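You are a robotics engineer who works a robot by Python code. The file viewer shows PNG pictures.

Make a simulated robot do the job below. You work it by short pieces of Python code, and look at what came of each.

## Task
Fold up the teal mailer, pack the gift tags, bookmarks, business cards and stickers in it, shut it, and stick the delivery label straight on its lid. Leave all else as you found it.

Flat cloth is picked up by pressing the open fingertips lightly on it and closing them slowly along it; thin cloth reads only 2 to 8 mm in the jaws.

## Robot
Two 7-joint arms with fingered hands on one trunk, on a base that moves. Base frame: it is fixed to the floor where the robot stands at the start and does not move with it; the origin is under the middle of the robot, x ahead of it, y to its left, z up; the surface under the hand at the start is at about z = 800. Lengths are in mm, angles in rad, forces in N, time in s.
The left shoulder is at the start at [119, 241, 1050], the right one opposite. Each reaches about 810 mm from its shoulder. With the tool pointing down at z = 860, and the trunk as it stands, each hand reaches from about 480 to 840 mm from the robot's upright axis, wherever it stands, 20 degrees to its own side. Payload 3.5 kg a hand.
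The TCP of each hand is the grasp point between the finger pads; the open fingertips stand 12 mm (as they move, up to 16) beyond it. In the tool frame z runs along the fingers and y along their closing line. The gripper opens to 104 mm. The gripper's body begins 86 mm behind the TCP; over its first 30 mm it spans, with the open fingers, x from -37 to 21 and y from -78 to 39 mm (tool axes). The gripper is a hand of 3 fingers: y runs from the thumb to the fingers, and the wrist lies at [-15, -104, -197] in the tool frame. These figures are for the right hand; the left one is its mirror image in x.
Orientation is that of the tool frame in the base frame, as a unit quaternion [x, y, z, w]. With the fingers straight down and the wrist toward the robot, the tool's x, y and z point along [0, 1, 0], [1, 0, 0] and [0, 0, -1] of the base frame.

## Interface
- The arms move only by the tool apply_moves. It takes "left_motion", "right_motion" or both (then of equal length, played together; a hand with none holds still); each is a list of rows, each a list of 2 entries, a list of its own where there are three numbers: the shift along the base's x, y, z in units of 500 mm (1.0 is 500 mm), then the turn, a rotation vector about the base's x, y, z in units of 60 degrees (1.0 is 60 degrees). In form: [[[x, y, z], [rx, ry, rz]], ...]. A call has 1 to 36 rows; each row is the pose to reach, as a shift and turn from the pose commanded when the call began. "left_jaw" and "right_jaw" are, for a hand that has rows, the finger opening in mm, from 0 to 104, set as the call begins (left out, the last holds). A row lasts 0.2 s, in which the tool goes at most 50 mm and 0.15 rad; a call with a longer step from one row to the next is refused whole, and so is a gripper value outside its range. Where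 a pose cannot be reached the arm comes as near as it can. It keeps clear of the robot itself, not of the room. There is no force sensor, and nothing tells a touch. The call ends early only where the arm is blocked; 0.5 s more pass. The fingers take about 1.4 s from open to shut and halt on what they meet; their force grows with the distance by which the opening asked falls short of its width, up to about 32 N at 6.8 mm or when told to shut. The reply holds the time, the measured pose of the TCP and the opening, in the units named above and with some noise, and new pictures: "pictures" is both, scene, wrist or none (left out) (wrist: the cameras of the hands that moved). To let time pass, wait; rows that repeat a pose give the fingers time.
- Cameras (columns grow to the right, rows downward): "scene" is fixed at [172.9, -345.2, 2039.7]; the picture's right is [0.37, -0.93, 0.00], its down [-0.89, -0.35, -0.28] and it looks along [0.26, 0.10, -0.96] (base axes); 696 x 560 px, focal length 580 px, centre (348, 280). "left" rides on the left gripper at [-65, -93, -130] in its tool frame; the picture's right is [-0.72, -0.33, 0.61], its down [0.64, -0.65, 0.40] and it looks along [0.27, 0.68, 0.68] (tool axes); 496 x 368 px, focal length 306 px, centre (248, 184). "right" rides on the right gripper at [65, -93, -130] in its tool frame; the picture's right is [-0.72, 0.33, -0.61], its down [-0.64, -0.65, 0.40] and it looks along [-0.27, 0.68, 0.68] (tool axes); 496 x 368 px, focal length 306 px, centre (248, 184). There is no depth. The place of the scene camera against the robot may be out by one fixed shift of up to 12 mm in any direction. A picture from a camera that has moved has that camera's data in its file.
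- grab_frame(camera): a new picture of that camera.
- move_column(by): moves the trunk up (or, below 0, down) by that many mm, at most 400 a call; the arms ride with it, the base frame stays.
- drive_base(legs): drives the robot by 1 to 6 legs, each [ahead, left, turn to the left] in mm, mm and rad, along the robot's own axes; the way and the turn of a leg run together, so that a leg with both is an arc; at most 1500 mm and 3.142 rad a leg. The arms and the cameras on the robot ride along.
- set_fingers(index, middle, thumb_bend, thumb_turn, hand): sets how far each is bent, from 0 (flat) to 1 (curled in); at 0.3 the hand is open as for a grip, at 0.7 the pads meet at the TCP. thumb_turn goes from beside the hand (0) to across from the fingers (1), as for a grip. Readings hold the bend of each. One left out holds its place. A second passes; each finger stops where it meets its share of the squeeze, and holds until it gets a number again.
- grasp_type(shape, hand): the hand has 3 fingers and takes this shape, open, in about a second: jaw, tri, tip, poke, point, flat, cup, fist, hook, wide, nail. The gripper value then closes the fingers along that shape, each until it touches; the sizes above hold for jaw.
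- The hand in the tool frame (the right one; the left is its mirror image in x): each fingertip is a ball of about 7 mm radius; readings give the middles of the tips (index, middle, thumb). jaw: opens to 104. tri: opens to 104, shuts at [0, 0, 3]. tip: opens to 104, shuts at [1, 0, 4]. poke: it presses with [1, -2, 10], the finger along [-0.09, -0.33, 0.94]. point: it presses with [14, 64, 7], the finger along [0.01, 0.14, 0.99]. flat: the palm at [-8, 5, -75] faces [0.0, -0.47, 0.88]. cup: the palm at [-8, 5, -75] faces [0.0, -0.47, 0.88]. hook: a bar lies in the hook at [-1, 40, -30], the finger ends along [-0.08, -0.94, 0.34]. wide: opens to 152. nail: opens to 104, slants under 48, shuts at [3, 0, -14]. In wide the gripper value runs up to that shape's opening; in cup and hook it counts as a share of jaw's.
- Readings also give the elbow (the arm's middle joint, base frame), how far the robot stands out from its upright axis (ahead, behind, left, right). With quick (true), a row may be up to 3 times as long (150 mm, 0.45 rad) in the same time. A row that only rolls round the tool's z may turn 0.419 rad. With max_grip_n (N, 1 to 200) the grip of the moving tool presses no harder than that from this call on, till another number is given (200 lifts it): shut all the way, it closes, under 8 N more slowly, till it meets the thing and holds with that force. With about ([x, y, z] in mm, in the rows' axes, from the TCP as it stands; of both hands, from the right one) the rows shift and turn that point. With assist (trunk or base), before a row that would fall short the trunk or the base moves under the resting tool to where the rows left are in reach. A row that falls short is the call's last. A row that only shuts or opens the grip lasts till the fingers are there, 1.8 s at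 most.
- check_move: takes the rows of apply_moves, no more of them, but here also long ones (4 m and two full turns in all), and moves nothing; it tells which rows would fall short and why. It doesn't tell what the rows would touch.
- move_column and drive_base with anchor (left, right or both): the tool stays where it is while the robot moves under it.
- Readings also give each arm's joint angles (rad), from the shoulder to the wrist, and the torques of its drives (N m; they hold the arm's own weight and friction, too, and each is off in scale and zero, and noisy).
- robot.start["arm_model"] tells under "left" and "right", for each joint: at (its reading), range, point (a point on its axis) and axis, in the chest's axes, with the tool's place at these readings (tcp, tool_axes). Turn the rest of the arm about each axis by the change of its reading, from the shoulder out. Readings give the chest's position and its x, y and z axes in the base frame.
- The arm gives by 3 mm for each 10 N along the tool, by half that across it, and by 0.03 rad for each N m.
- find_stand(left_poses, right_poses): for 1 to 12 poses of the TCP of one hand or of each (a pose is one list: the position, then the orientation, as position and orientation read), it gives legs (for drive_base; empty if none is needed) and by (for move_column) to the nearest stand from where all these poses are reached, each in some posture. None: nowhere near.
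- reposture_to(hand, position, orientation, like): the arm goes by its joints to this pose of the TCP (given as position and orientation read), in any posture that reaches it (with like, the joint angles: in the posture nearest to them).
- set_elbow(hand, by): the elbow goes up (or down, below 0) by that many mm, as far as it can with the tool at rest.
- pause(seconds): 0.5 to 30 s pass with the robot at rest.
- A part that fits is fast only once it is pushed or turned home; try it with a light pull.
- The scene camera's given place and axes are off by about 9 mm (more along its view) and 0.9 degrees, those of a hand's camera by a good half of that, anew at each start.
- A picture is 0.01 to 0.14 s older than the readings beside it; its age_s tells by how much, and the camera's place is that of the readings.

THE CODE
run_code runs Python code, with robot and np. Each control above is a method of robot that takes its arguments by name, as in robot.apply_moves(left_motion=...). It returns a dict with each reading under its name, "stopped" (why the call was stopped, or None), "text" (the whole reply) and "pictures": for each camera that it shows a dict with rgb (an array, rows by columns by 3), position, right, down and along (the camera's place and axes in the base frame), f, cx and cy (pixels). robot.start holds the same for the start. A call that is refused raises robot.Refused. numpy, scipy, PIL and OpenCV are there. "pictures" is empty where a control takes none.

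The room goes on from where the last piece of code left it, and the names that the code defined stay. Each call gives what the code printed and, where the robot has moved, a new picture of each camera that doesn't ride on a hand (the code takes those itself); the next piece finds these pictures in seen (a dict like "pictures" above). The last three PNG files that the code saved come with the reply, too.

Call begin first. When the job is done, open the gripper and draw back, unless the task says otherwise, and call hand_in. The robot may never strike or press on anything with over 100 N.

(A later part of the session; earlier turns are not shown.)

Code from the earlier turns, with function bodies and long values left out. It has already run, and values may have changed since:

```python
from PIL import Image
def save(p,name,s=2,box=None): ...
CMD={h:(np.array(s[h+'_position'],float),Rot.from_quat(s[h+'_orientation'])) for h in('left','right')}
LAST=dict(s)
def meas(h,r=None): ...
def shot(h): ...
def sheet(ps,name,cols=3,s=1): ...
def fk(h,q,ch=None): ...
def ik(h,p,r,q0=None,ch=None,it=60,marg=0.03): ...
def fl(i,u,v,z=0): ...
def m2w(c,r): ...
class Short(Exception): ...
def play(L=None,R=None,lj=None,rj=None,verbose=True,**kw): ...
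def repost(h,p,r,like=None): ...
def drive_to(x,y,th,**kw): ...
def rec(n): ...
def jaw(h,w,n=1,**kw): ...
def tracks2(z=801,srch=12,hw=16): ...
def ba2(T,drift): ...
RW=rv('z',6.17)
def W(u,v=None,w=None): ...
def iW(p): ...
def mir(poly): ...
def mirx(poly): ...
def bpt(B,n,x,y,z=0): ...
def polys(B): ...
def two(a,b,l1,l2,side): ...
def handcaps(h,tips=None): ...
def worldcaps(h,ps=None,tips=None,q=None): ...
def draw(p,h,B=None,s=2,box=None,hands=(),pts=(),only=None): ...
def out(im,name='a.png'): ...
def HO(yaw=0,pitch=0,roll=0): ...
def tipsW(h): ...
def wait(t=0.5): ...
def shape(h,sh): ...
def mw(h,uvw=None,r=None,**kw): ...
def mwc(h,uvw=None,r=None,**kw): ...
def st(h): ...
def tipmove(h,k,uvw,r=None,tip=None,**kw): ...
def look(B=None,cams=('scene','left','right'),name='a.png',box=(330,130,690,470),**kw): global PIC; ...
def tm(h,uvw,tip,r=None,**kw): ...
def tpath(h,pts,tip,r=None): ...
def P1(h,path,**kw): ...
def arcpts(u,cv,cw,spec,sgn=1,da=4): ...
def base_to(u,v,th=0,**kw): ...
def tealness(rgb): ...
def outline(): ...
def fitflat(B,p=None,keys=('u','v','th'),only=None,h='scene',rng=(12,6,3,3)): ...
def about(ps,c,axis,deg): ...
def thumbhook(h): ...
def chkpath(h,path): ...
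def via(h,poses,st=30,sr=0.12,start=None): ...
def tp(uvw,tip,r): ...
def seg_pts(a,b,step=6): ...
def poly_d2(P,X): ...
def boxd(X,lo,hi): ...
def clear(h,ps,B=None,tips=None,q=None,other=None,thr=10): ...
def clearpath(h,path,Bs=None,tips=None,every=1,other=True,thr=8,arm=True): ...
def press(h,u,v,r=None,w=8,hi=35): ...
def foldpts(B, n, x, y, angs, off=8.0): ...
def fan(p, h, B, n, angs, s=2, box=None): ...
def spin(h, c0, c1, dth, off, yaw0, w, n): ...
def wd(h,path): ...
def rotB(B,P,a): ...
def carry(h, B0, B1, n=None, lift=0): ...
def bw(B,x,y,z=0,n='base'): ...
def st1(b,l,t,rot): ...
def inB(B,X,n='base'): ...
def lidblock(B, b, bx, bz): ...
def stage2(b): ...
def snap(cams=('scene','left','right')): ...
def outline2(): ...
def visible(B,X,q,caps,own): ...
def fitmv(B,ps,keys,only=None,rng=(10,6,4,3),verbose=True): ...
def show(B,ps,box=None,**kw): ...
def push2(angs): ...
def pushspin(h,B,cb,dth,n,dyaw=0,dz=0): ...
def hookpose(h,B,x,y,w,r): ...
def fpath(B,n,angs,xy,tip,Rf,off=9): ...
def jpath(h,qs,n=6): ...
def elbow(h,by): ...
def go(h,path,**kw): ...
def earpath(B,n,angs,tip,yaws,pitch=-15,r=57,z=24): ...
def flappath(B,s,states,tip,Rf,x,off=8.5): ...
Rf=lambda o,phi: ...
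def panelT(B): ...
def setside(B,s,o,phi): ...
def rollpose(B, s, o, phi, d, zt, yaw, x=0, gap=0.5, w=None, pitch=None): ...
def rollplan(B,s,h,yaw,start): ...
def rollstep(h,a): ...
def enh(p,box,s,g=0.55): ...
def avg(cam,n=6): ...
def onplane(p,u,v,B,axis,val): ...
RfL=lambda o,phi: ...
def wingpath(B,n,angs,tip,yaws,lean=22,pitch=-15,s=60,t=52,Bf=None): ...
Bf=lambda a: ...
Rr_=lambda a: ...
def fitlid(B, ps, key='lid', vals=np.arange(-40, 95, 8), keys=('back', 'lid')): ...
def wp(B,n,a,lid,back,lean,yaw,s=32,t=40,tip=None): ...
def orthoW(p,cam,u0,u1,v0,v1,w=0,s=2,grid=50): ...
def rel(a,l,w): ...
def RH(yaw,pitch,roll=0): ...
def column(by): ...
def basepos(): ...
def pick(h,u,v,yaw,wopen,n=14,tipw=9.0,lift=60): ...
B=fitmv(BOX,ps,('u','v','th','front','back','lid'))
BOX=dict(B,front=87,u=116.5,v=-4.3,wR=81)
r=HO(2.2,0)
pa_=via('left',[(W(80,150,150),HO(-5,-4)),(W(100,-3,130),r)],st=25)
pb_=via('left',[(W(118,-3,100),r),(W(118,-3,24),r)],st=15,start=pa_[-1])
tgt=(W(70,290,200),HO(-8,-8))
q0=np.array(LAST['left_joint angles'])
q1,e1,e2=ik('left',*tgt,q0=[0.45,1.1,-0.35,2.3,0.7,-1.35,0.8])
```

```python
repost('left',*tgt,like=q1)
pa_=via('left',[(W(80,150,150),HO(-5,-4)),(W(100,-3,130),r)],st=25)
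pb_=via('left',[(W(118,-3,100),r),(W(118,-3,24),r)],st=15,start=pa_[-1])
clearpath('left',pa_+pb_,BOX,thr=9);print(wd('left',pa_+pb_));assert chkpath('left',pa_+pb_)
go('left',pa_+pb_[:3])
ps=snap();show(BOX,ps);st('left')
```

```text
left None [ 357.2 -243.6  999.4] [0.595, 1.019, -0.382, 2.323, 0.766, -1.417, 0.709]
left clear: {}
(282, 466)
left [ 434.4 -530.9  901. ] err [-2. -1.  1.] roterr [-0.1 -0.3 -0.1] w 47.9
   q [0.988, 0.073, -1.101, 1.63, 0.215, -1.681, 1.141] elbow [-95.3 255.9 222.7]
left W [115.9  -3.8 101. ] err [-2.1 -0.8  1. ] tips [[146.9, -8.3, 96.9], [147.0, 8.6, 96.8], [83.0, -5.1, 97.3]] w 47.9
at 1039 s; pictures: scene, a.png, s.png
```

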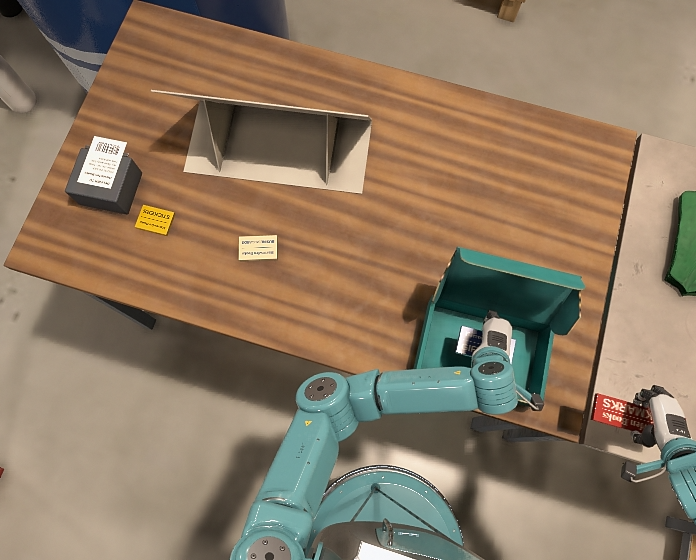

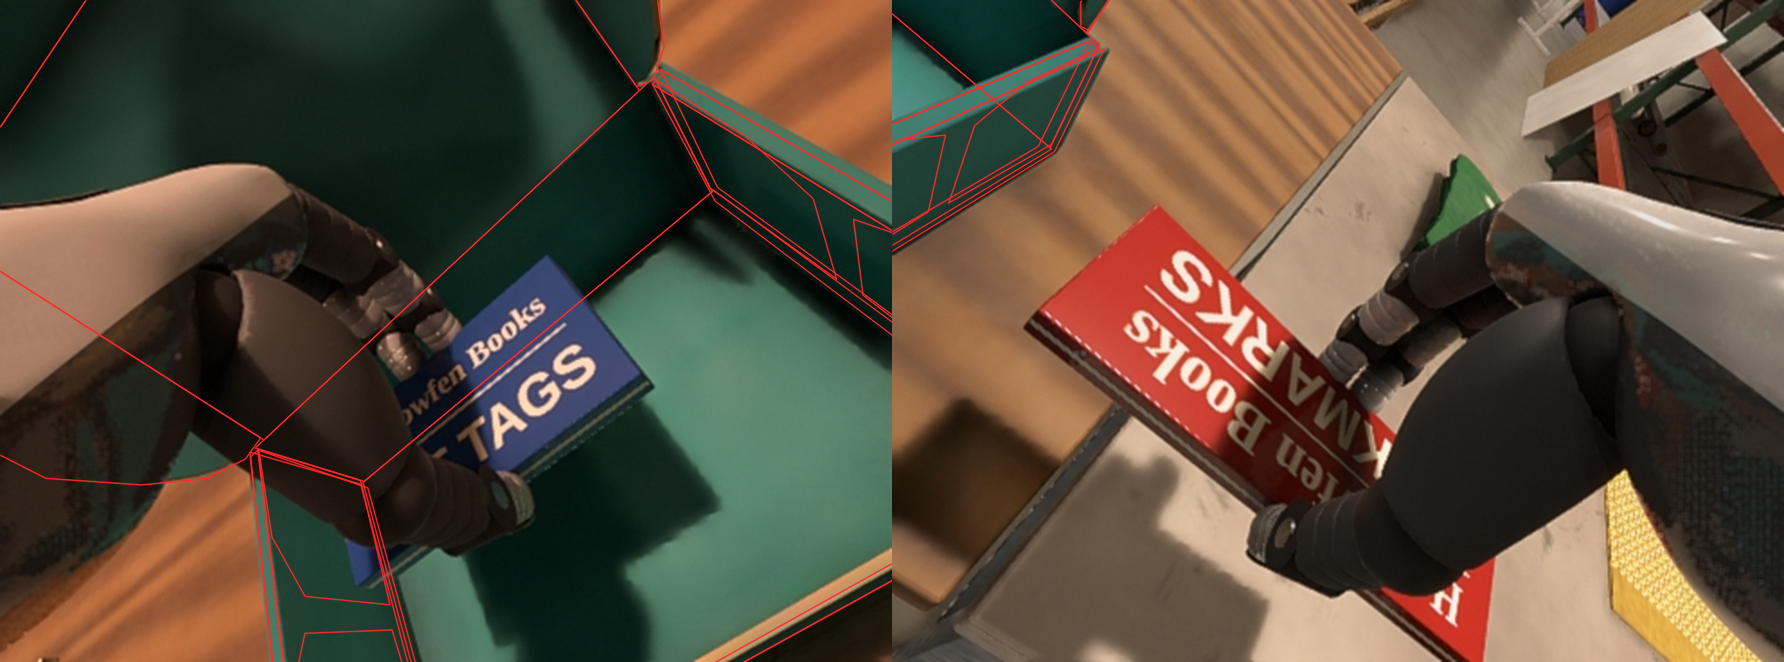

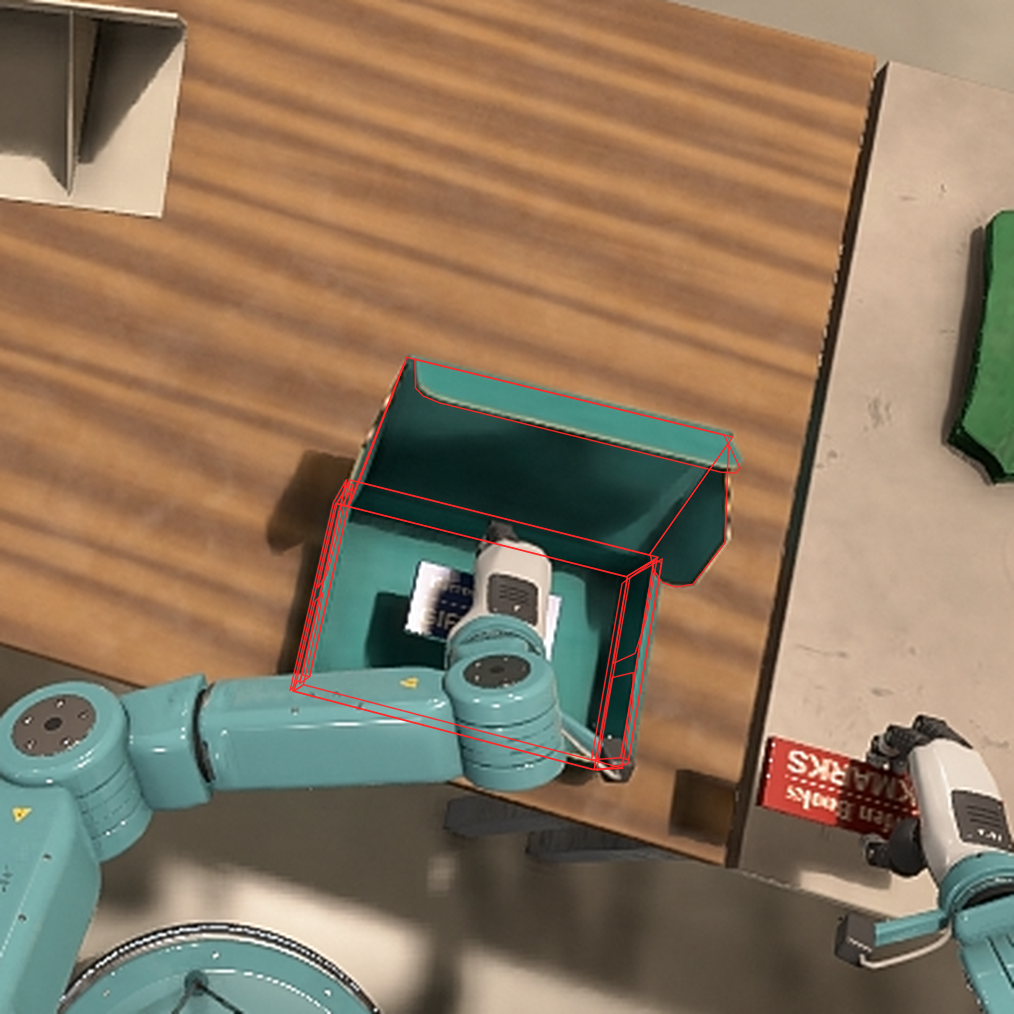

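```python
def place(h,u,v,r,w,wopen,side):
    go(h,via(h,[(W(u,v,w+12),r)],st=15))
    e=RW.inv().apply(meas(h)[0]-CMD[h][0])
    mw(h,[u-0.6*e[0],v-0.6*e[1],w-e[2]],st=3,verbose=False);st(h)
    jaw(h,wopen);st(h)
    go(h,via(h,[(W(u,v,w+20),r)],st=7)+via(h,[(W(u-4,v,110),r),(W(90,v+side*30,140),r)],st=20,start=(W(u,v,w+20),r)))
place('left',118,-3,r,14.3,66,1)
go('left',via('left',[(W(70,290,170),HO(-5,-5))],st=30))
p1=avg('scene',3);out(orthoW(p1,'scene',1,260,-160,150,13,3,50),'a.png')
```

```text
left [ 436.9 -529.2  827.5] err [0.5 0.7 1.2] roterr [-0.1 -0.2 -0.1] w 47.9
   q [0.899, 0.08, -1.171, 1.492, 0.138, -1.489, 1.187] elbow [-113.9  257.6  201.8]
left W [119.5  -3.4  15. ] err [1.9 0.  1.9] tips [[150.5, -7.8, 10.9], [150.6, 9.0, 10.8], [86.7, -4.7, 11.3]] w 47.9
left W [117.4  -3.8  15.5] err [-0.3 -0.4  2.4] tips [[157.6, -8.2, 11.8], [156.2, 8.1, 11.9], [76.0, -5.6, 11.9]] w 67.4
left [ 404.3 -501.1  939.1] err [-1.1  2.  -0.9] roterr [ 0.1  0.1 -0. ] w 65.2
   q [1.042, 0.187, -1.107, 1.861, 0.328, -1.829, 1.197] elbow [-85.7 288.8 234. ]
left [ 360.1 -243.9  972.5] err [ 2.9 -0.1  2.5] roterr [ 0.2 -0.1 -0.1] w 65.2
   q [0.785, 1.131, -0.716, 2.285, 0.74, -1.311, 0.89] elbow [-227.2  525.4  302.8]
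at 1048 s; pictures: scene, a.png
```

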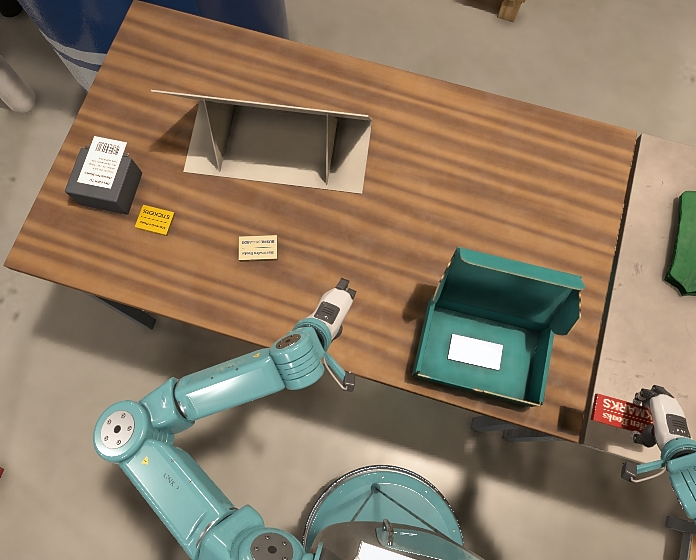

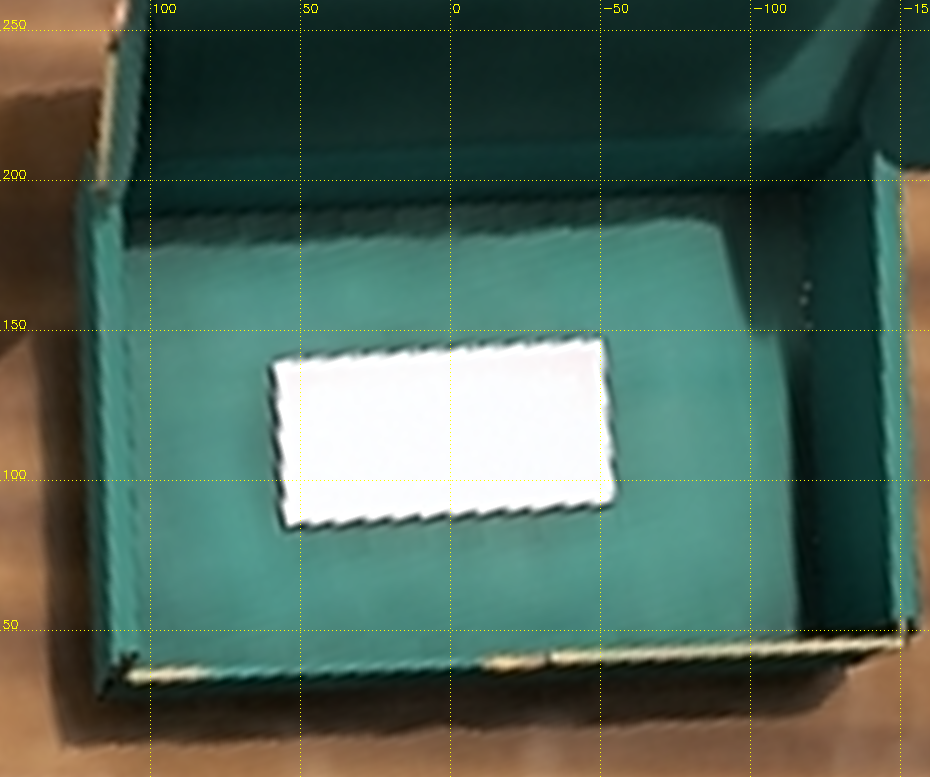

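```python
r=HO(2.5,0)
pa_=via('right',[(W(75,-150,140),HO(2,-2)),(W(100,-2,130),r),(W(120,-2,100),r)],st=25)
pb_=via('right',[(W(120,-2,28),r)],st=15,start=pa_[-1])
clearpath('right',pa_+pb_,BOX,thr=9);print(wd('right',pa_+pb_));assert chkpath('right',pa_+pb_)
go('right',pa_)
s1=shot('right')
place('right',120,-2,r,27.5,62,-1)
s2=shot('right')
go('right',via('right',[(W(60,-230,170),HO(5,-5))],st=30))
p1=avg('scene',3);out(orthoW(p1,'scene',1,260,-160,150,23,3,50),'a.png');sheet([s1['rgb'],s2['rgb']],'b.png',2,1.8)
```

```text
right clear: {}
(299, 443)
right [ 439.8 -530.2  899.4] err [ 1.5 -1.5 -0.6] roterr [-0.1 -0.1 -0.1] w 43.2
   q [0.916, 0.201, -1.0, 1.747, 0.246, -1.63, 0.979] elbow [-113.1 -259.8  204.6]
right [ 439.3 -528.7  840.3] err [ 1.  -0.   0.8] roterr [-0.1 -0.1 -0.1] w 43.2
   q [0.85, 0.211, -1.065, 1.642, 0.183, -1.473, 1.018] elbow [-124.4 -258.9  194.1]
right W [119.9  -1.8  26.8] err [0.5 0.1 0.1] tips [[144.3, 5.0, 22.8], [146.9, -12.2, 24.2], [86.0, -2.7, 23.3]] w 43.1
right W [120.4  -2.5  26.3] err [ 1.  -0.5 -0.4] tips [[157.9, 5.5, 21.9], [158.3, -11.5, 22.3], [80.5, -4.1, 24.1]] w 62.1
right [ 411.9 -562.1  940.2] err [ 0.2 -0.4  0.2] roterr [ 0.2 -0.3  0. ] w 61.9
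   q [0.92, 0.288, -0.951, 1.974, 0.311, -1.789, 0.991] elbow [-110.9 -284.6  213. ]
right [ 404.6 -762.1  971.3] err [ 1.4 -0.3  1.3] roterr [-0.3  0.1  0.3] w 61.9
   q [0.648, 0.965, -0.539, 2.334, 0.665, -1.484, 0.819] elbow [-218.  -462.   262.8]
at 1060 s; pictures: scene, a.png, b.png
```

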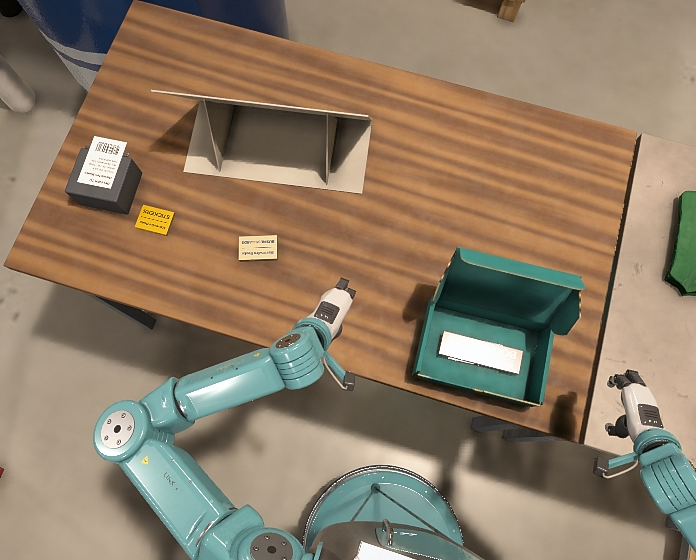

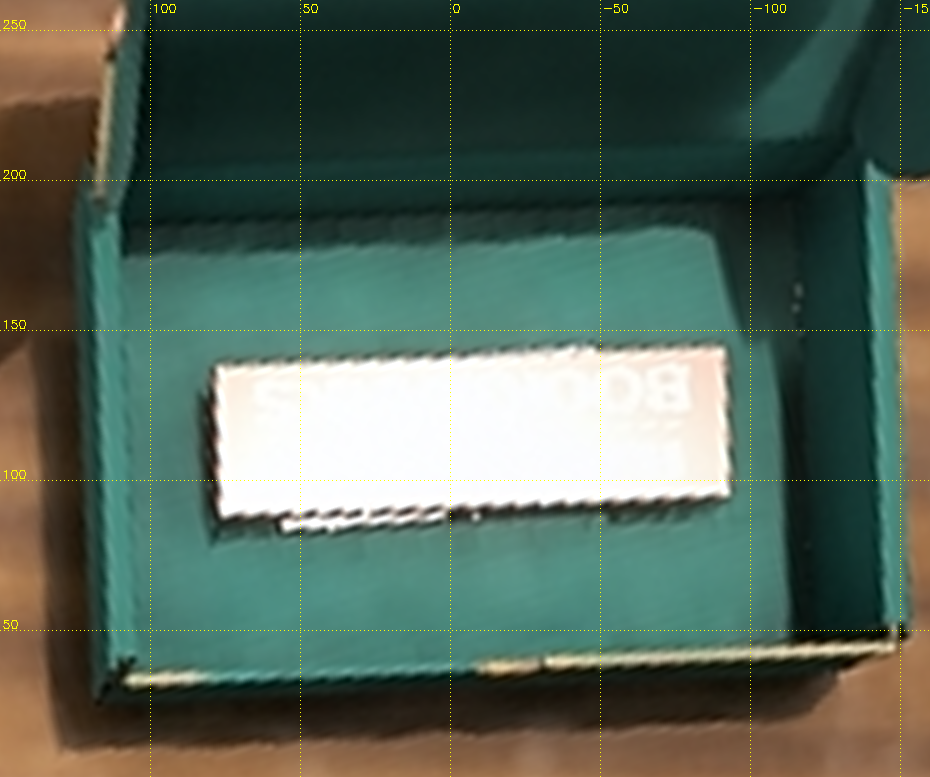

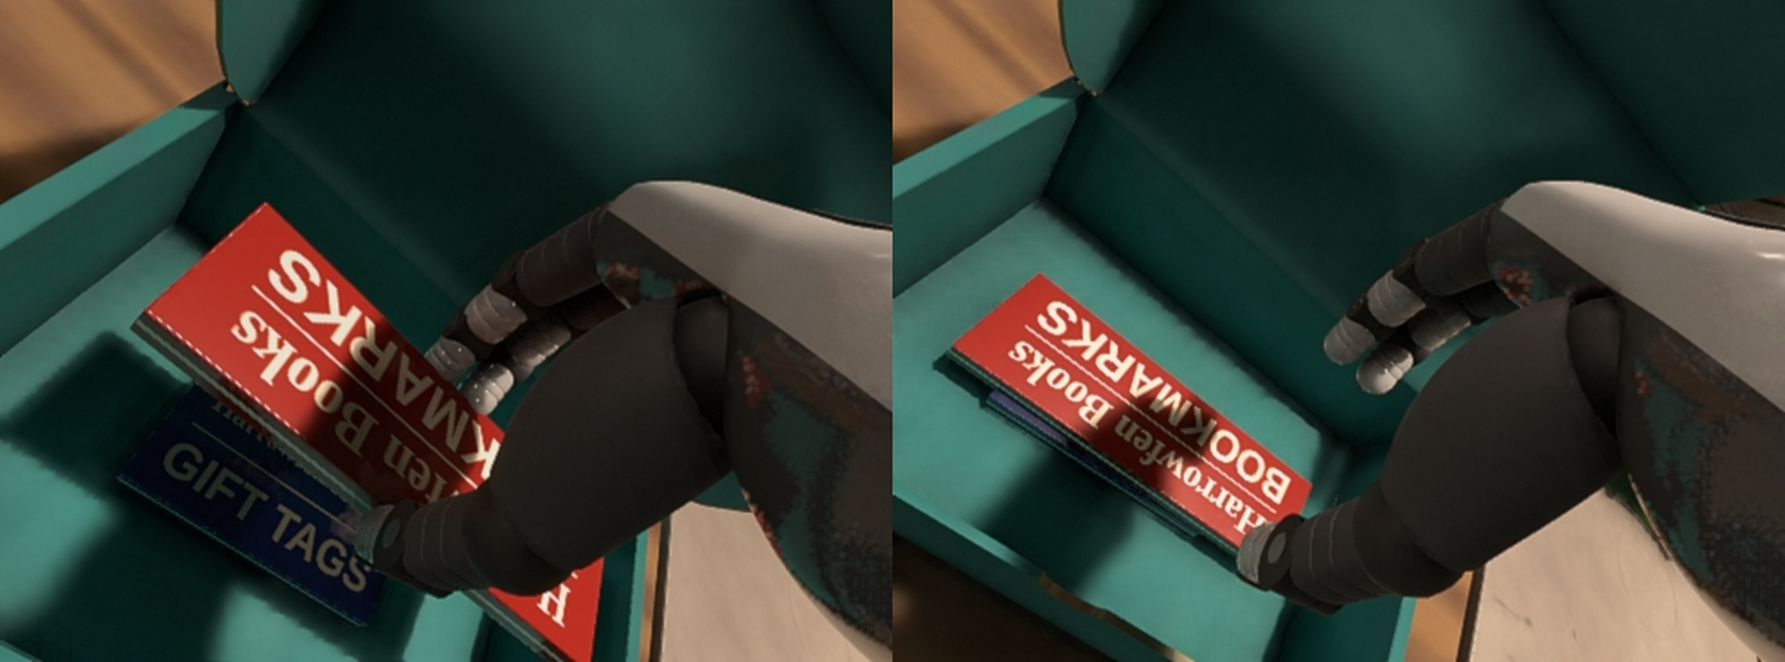

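```python
import inspect
p=avg('scene',3); save(p,'a.png',1.6)
st('left');st('right')
print({k:LAST[k] for k in LAST if k not in('text','pictures')})
im=orthoW(p,'scene',-20,420,-250,1060,0,1.1);Image.fromarray(im).save('b.png')
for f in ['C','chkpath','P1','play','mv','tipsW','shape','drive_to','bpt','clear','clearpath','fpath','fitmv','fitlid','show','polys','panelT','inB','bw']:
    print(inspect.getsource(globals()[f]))
```

```text
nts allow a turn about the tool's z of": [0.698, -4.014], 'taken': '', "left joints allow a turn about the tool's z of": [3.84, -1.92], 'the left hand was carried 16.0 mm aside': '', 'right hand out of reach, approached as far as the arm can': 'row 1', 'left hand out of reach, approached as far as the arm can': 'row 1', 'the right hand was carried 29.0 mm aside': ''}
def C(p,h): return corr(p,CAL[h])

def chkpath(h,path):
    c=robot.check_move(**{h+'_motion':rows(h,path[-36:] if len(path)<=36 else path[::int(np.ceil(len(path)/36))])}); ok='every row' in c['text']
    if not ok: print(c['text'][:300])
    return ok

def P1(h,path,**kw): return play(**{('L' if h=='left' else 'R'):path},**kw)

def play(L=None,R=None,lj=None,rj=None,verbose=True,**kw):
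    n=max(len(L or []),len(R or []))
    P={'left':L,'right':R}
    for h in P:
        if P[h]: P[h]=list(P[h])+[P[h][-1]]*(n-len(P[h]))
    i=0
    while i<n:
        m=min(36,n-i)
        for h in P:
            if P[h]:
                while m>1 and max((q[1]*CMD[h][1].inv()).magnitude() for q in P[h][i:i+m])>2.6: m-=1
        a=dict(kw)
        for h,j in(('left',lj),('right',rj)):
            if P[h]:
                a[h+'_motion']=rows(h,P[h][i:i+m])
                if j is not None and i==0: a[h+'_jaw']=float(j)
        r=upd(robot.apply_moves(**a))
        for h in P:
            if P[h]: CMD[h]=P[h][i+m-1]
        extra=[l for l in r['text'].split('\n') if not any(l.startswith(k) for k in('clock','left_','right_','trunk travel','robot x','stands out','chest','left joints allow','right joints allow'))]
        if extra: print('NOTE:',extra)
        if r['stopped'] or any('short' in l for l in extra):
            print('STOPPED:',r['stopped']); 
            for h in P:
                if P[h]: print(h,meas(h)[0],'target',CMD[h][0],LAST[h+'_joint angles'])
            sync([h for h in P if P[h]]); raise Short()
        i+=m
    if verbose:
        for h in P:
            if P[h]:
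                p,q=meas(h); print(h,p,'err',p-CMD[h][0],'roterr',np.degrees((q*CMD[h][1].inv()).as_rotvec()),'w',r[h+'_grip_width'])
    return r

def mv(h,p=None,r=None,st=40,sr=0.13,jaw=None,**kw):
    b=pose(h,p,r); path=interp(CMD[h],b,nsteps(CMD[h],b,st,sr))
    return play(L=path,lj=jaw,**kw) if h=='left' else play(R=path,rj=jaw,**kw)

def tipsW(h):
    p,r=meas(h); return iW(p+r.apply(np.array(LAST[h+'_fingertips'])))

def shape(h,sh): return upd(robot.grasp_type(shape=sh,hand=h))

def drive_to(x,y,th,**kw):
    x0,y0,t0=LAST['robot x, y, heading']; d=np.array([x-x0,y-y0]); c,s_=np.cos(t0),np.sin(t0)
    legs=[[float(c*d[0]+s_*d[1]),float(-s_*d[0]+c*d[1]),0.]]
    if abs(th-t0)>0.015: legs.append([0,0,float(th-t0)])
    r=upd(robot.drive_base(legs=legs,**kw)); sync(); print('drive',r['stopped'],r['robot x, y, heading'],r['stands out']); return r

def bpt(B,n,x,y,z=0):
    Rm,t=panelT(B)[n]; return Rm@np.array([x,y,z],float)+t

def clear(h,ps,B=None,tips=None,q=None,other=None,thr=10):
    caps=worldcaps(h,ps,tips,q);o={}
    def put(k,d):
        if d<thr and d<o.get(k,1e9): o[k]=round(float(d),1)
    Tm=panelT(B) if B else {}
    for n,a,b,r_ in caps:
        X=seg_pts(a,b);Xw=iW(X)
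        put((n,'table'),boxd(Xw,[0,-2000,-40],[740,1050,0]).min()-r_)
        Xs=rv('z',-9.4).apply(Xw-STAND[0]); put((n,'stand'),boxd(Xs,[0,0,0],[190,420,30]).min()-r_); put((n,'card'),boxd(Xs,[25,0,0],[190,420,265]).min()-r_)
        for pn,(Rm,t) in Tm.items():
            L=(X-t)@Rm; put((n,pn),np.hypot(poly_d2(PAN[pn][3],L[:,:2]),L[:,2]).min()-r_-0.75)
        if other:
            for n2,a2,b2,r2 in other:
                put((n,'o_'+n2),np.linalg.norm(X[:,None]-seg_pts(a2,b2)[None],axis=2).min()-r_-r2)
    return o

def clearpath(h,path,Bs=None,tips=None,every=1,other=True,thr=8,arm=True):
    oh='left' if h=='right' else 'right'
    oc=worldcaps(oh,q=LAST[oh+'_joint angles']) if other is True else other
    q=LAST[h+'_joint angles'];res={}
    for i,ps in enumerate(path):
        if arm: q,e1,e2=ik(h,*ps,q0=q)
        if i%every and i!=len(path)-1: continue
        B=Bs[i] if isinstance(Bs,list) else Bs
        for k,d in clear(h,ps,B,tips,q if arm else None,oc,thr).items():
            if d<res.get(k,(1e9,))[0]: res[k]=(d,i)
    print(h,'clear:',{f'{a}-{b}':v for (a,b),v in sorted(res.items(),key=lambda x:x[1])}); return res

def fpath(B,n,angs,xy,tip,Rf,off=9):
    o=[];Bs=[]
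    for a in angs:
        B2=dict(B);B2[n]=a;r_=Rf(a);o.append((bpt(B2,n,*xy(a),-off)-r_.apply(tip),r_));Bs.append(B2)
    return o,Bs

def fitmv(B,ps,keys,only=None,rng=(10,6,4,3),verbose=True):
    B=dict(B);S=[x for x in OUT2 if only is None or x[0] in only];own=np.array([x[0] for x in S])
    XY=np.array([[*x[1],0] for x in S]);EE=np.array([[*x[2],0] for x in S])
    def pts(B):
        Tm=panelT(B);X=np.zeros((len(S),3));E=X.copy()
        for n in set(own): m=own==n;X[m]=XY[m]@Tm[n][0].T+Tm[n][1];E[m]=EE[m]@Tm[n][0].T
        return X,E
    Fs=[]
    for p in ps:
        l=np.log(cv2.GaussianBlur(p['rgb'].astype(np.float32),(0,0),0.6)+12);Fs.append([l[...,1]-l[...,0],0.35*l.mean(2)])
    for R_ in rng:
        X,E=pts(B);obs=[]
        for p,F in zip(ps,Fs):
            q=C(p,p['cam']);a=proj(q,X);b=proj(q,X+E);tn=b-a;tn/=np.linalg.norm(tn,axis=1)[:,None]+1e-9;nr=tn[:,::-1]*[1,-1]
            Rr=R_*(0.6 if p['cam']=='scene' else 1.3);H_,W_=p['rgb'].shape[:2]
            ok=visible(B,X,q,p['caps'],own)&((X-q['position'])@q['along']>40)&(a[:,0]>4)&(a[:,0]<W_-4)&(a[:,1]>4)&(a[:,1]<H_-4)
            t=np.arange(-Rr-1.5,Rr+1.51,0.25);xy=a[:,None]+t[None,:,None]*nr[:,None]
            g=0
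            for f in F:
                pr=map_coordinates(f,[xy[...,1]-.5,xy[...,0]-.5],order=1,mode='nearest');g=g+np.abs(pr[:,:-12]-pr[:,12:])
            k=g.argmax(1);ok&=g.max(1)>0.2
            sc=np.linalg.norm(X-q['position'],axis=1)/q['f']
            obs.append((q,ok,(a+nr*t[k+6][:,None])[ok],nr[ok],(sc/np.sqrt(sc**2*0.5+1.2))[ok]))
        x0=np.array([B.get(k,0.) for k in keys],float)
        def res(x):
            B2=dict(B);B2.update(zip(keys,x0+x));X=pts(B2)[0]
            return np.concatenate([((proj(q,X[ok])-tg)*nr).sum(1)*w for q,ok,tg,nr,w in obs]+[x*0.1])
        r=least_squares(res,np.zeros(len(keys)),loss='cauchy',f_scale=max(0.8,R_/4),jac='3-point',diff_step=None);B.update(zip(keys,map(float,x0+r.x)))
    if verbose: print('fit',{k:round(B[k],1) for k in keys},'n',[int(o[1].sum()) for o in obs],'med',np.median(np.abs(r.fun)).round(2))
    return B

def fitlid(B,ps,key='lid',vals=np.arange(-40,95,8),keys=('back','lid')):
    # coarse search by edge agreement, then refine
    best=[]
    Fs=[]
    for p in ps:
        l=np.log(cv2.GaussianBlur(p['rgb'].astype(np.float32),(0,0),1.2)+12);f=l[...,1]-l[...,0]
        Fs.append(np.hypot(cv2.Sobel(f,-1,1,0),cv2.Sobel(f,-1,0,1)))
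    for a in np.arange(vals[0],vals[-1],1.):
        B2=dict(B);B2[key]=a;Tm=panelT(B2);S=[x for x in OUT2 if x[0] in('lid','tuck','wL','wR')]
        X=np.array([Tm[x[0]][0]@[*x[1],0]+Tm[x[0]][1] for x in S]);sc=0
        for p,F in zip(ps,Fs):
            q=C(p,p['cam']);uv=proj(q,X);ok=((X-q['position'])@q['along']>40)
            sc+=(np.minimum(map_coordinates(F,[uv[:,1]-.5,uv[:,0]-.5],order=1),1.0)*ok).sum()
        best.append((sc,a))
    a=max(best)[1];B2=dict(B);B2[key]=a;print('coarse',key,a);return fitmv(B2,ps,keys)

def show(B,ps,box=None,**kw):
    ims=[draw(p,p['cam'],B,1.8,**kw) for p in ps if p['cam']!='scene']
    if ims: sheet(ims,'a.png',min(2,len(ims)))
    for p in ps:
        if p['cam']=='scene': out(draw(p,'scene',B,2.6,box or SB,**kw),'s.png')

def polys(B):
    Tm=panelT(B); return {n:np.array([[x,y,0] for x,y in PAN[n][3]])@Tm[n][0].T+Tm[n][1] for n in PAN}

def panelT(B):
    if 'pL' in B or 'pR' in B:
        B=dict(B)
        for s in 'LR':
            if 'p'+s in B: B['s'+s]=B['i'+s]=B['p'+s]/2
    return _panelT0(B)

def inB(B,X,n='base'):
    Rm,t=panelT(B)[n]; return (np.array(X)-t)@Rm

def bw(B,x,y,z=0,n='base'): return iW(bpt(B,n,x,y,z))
at 1060 s; pictures: a.png, b.png
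```

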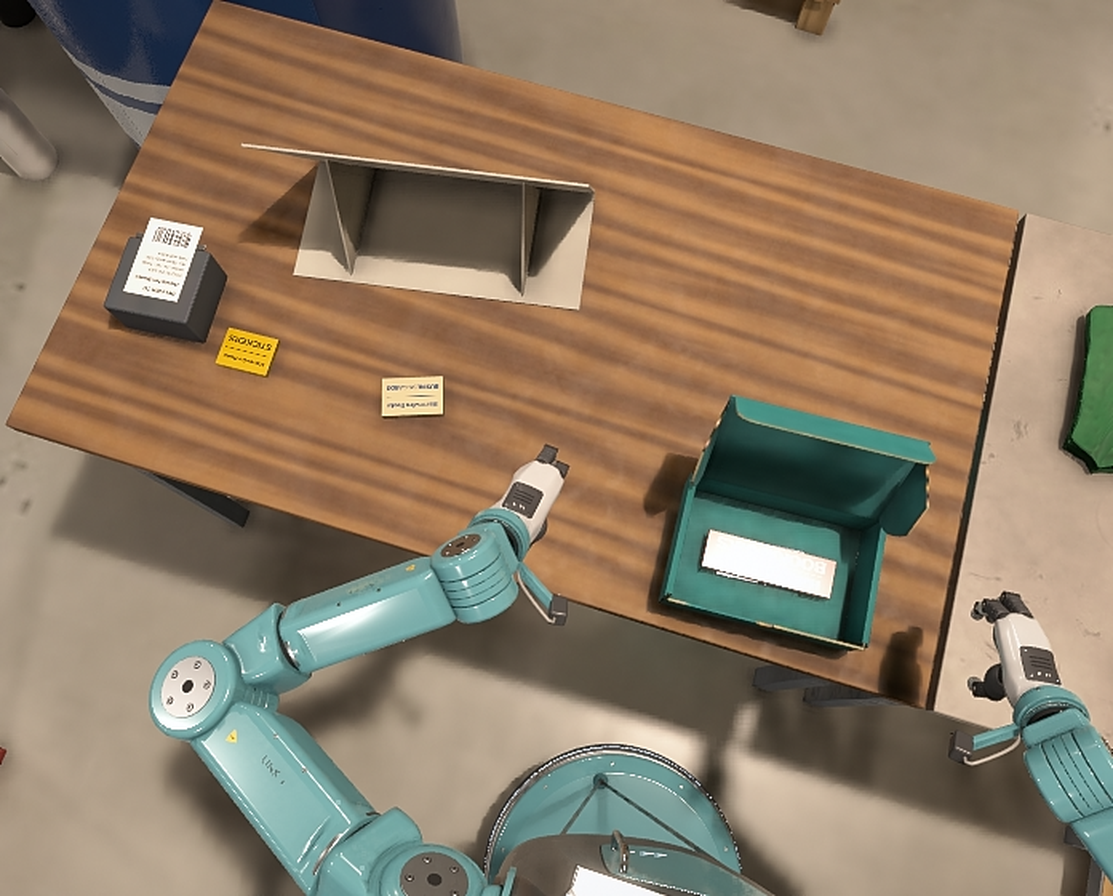

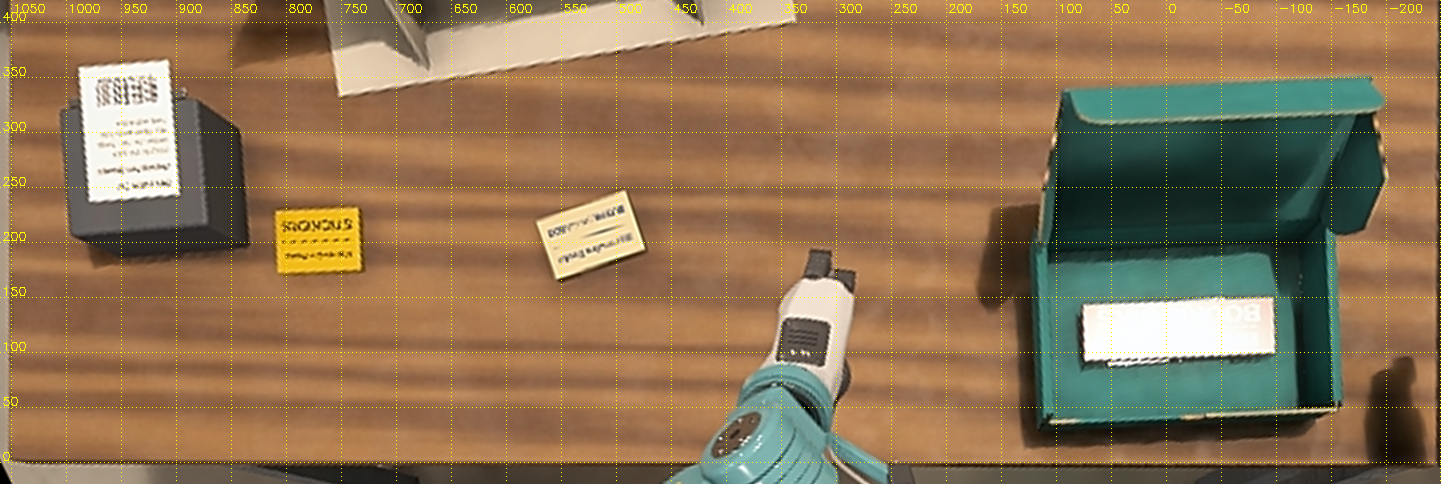

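```python
print(iW(LAST['left_elbow']),iW(LAST['right_elbow']),LAST['stands out'])
go('left',via('left',[(W(90,220,180),HO(-5,-5))]))
go('right',via('right',[(W(70,-190,180),HO(10,-5))]))
base_to(-380,640)
st('left');st('right')
print(iW(LAST['left_elbow']),iW(LAST['right_elbow']))
```

```text
[-226.2  525.2  306.7] [-218.  -462.   262.8] [537.0, 240.0, 579.0, 555.0]
left [ 385.6 -309.3  980.8] err [1.  1.9 0.8] roterr [ 0.1 -0.  -0.1] w 65.2
   q [0.929, 0.84, -0.81, 2.229, 0.63, -1.546, 0.93] elbow [-162.7  470.2  272.6]
right [ 410.3 -720.9  979.6] err [ 1.5  0.1 -0.4] roterr [-0.5  0.1  0. ] w 61.9
   q [0.754, 0.838, -0.618, 2.297, 0.654, -1.548, 0.766] elbow [-191.2 -435.2  250. ]
drive None [-118.9, 47.2, 0.083] [557.0, 240.0, 525.0, 528.0]
base W [-372.1  630.4    0. ] -1.4144503004141673
left W [119.2 818.2 181.8] err [0. 0. 0.] tips [[158.6, 808.2, 181.3], [160.7, 825.4, 181.7], [80.0, 822.4, 175.6]] w 65.2
right W [ 89.6 409.1 180.8] err [0. 0. 0.] tips [[126.2, 421.3, 179.5], [128.4, 404.5, 179.9], [51.2, 403.5, 174.0]] w 61.9
[-128.2 1073.5  271.1] [-173.2  168.9  250.2]
at 1066 s; pictures: scene
```

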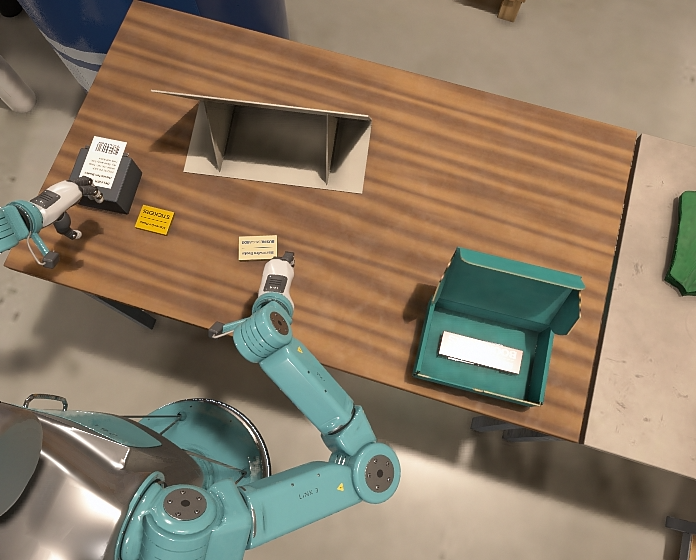

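```python
pr=via('right',[(W(203,520,75),HO(18,0))]);pl=via('left',[(W(150,766,150),HO(2,0)),(W(200,766,75),HO(2,0))])
print(wd('right',pr),wd('left',pl))
go('right',pr,rj=85);go('left',pl,lj=85)
R1=avg('right',3);L3=avg('left',3)
a=orthoW(R1,'right',131,281,441,601,13,4,grid=20);b=orthoW(L3,'left',131,281,691,851,9,4,grid=20)
sheet([a,b],'a.png',2);sheet([R1,L3],'b.png',2,1.5)
```

```text
(310, 452) (325, 431)
right [466.1  -0.  875.9] err [1.4 0.8 0.9] roterr [-0.3  0.2  0. ] w 86.1
   q [0.923, 0.37, -0.869, 1.555, 0.529, -1.262, 0.49] elbow [-95.8 292.5 217.8]
left [436.4 242.5 873.4] err [ 1.1 -1.  -1.6] roterr [-0.  -0.  -0.1] w 85.8
   q [0.941, 0.492, -0.967, 1.672, 0.405, -1.398, 0.949] elbow [-87.2 986.  229.7]
at 1070 s; pictures: scene, a.png, b.png
```

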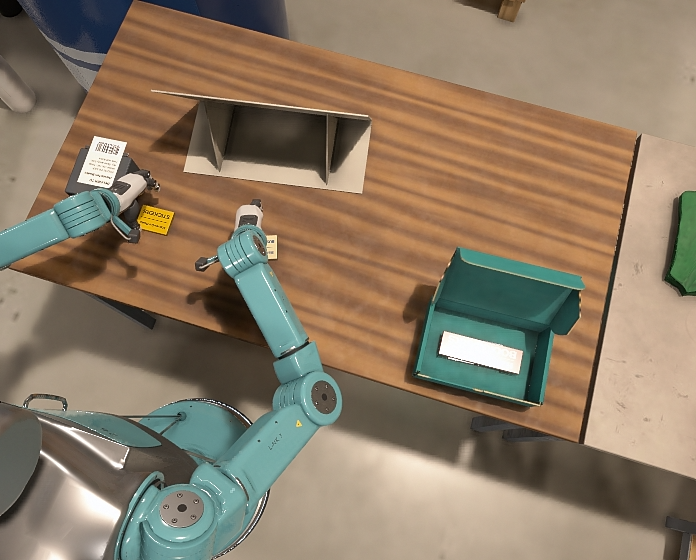

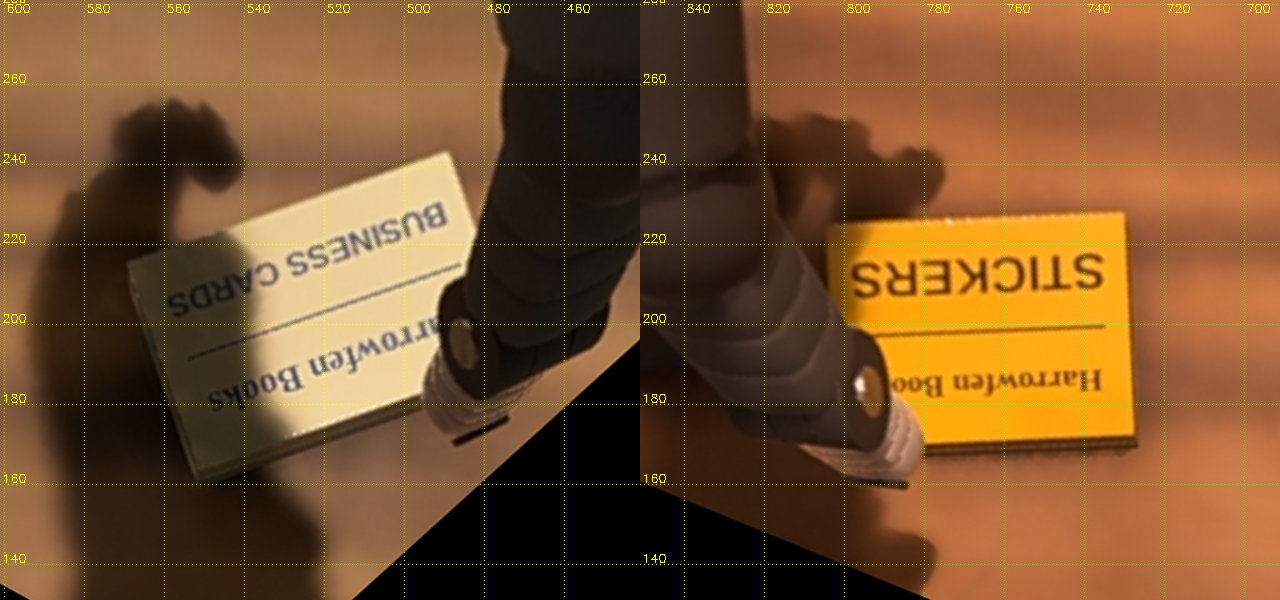

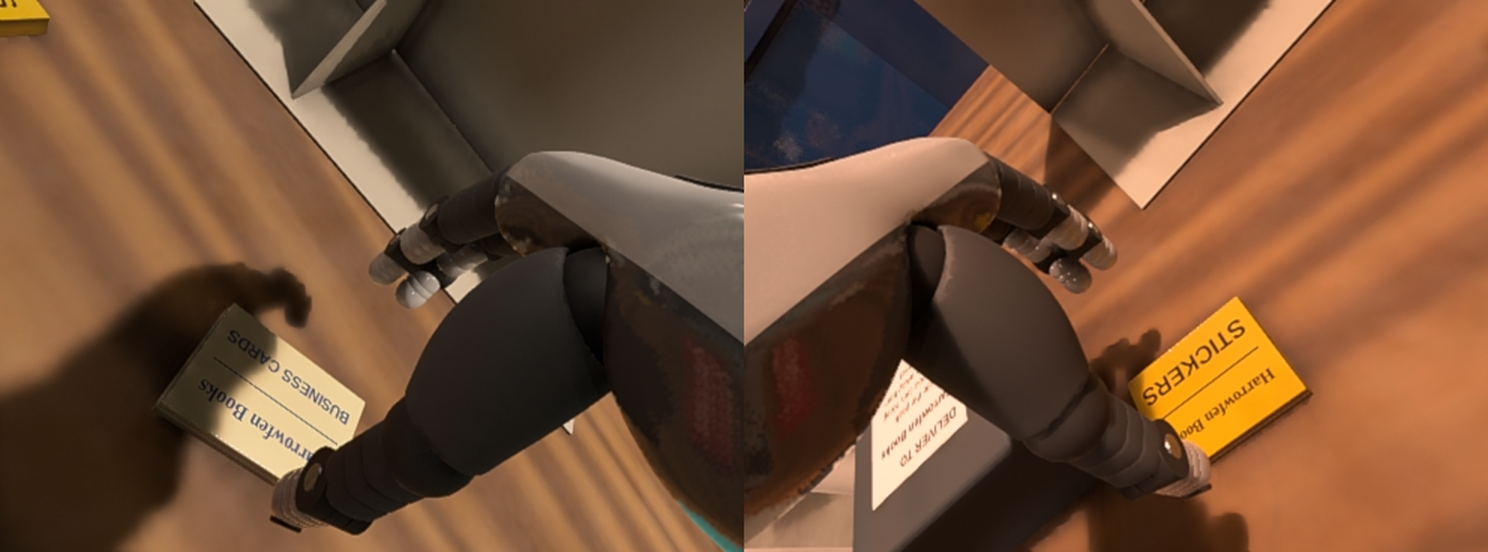

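```python
G1=pick('right',203.5,520,18.6,80,n=14,tipw=8.8,lift=60)
G2=pick('left',198.3,766,2.6,80,n=14,tipw=8.5,lift=60)
R1=shot('right');L3=shot('left');sheet([R1,L3],'b.png',2,1.5)
```

```text
right [466.4  -0.7 833.7] err [ 1.2  0.  -1.3] roterr [-0.1 -0.1 -0.1] w 82.4
   q [0.867, 0.358, -0.887, 1.478, 0.49, -1.15, 0.469] elbow [-108.1  298.3  206.3]
right W [203.6 518.7  12.5] err [ 0.8 -1.7 -0.5] tips [[246.0, 539.2, 8.6], [251.2, 523.0, 8.3], [158.0, 503.6, 9.2]] w 82.4
right W [203.9 518.9  12.8] err [ 1.  -1.5 -0.2] tips [[227.7, 533.1, 7.7], [234.9, 517.9, 9.0], [164.6, 505.1, 9.9]] w 52.4
right W [202.6 519.8  61. ] err [-0.2 -0.6  1. ] tips [[224.2, 533.8, 55.9], [231.9, 517.9, 56.6], [166.4, 507.9, 57.8]] w 46.1
left [432.9 244.  835.2] err [-0.7  0.7  0.2] roterr [-0.  -0.  -0.3] w 78.8
   q [0.895, 0.482, -1.007, 1.607, 0.354, -1.307, 0.983] elbow [-97.4 980.6 219.9]
left W [197.9 766.   12.5] err [-0.1  0.2 -0.5] tips [[245.3, 761.6, 7.7], [244.2, 778.9, 8.4], [150.2, 764.5, 10.2]] w 79.7
left W [198.  766.1  12.5] err [-0.   0.3 -0.5] tips [[230.6, 761.1, 8.0], [229.5, 778.3, 8.7], [164.6, 764.5, 9.8]] w 50.2
left W [197.9 766.8  59.1] err [-0.2  1.  -0.9] tips [[230.5, 761.9, 54.6], [229.4, 779.0, 55.3], [164.2, 765.4, 56.4]] w 50.1
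at 1085 s; pictures: scene, b.png
```

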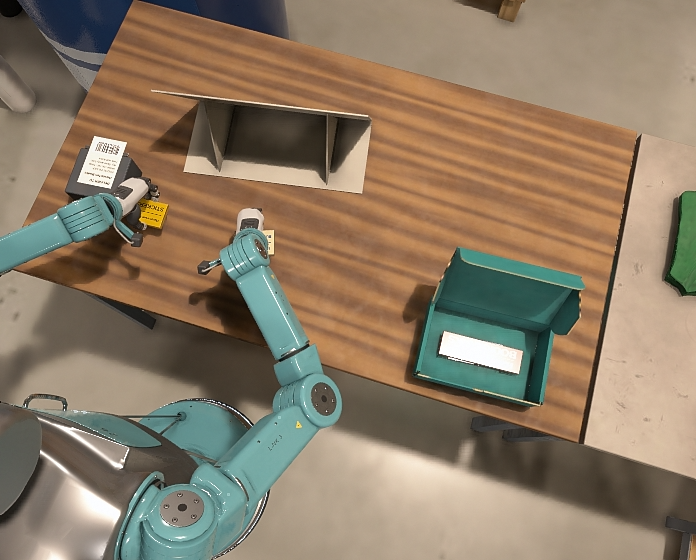

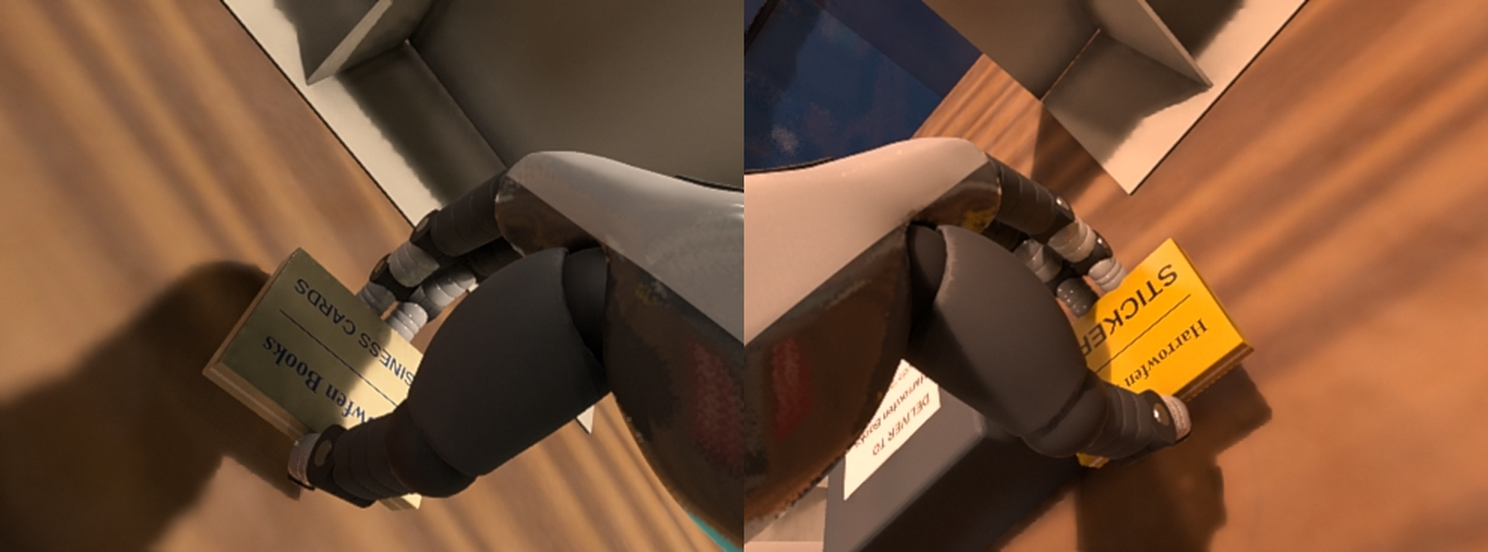

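```python
mw('right',[203,520,30],st=10,verbose=False);st('right');Ra=shot('right')
wait(2);st('right');Rb=shot('right')
print(LAST['right_fingertips'],LAST['left_fingertips'])
sheet([enh(R1,(100,140,330,368),3),enh(Ra,(100,140,330,368),3),enh(Rb,(100,140,330,368),3)],'b.png',3,0.8)
```

```text
right W [205.  521.4  28.1] err [ 2.   1.4 -1.9] tips [[226.6, 535.3, 23.0], [234.3, 519.4, 23.7], [168.7, 509.5, 24.9]] w 46.1
right W [204.9 518.9  28.8] err [ 1.9 -1.1 -1.2] tips [[226.5, 532.8, 23.7], [234.1, 516.9, 24.4], [168.6, 507.0, 25.6]] w 46.1
[[6.4, 24.9, 5.1], [-11.1, 27.1, 4.4], [0.2, -38.2, 3.2]] [[-6.2, 32.4, 4.5], [11.0, 32.0, 3.8], [0.0, -33.7, 2.7]]
at 1088 s; pictures: scene, b.png
```

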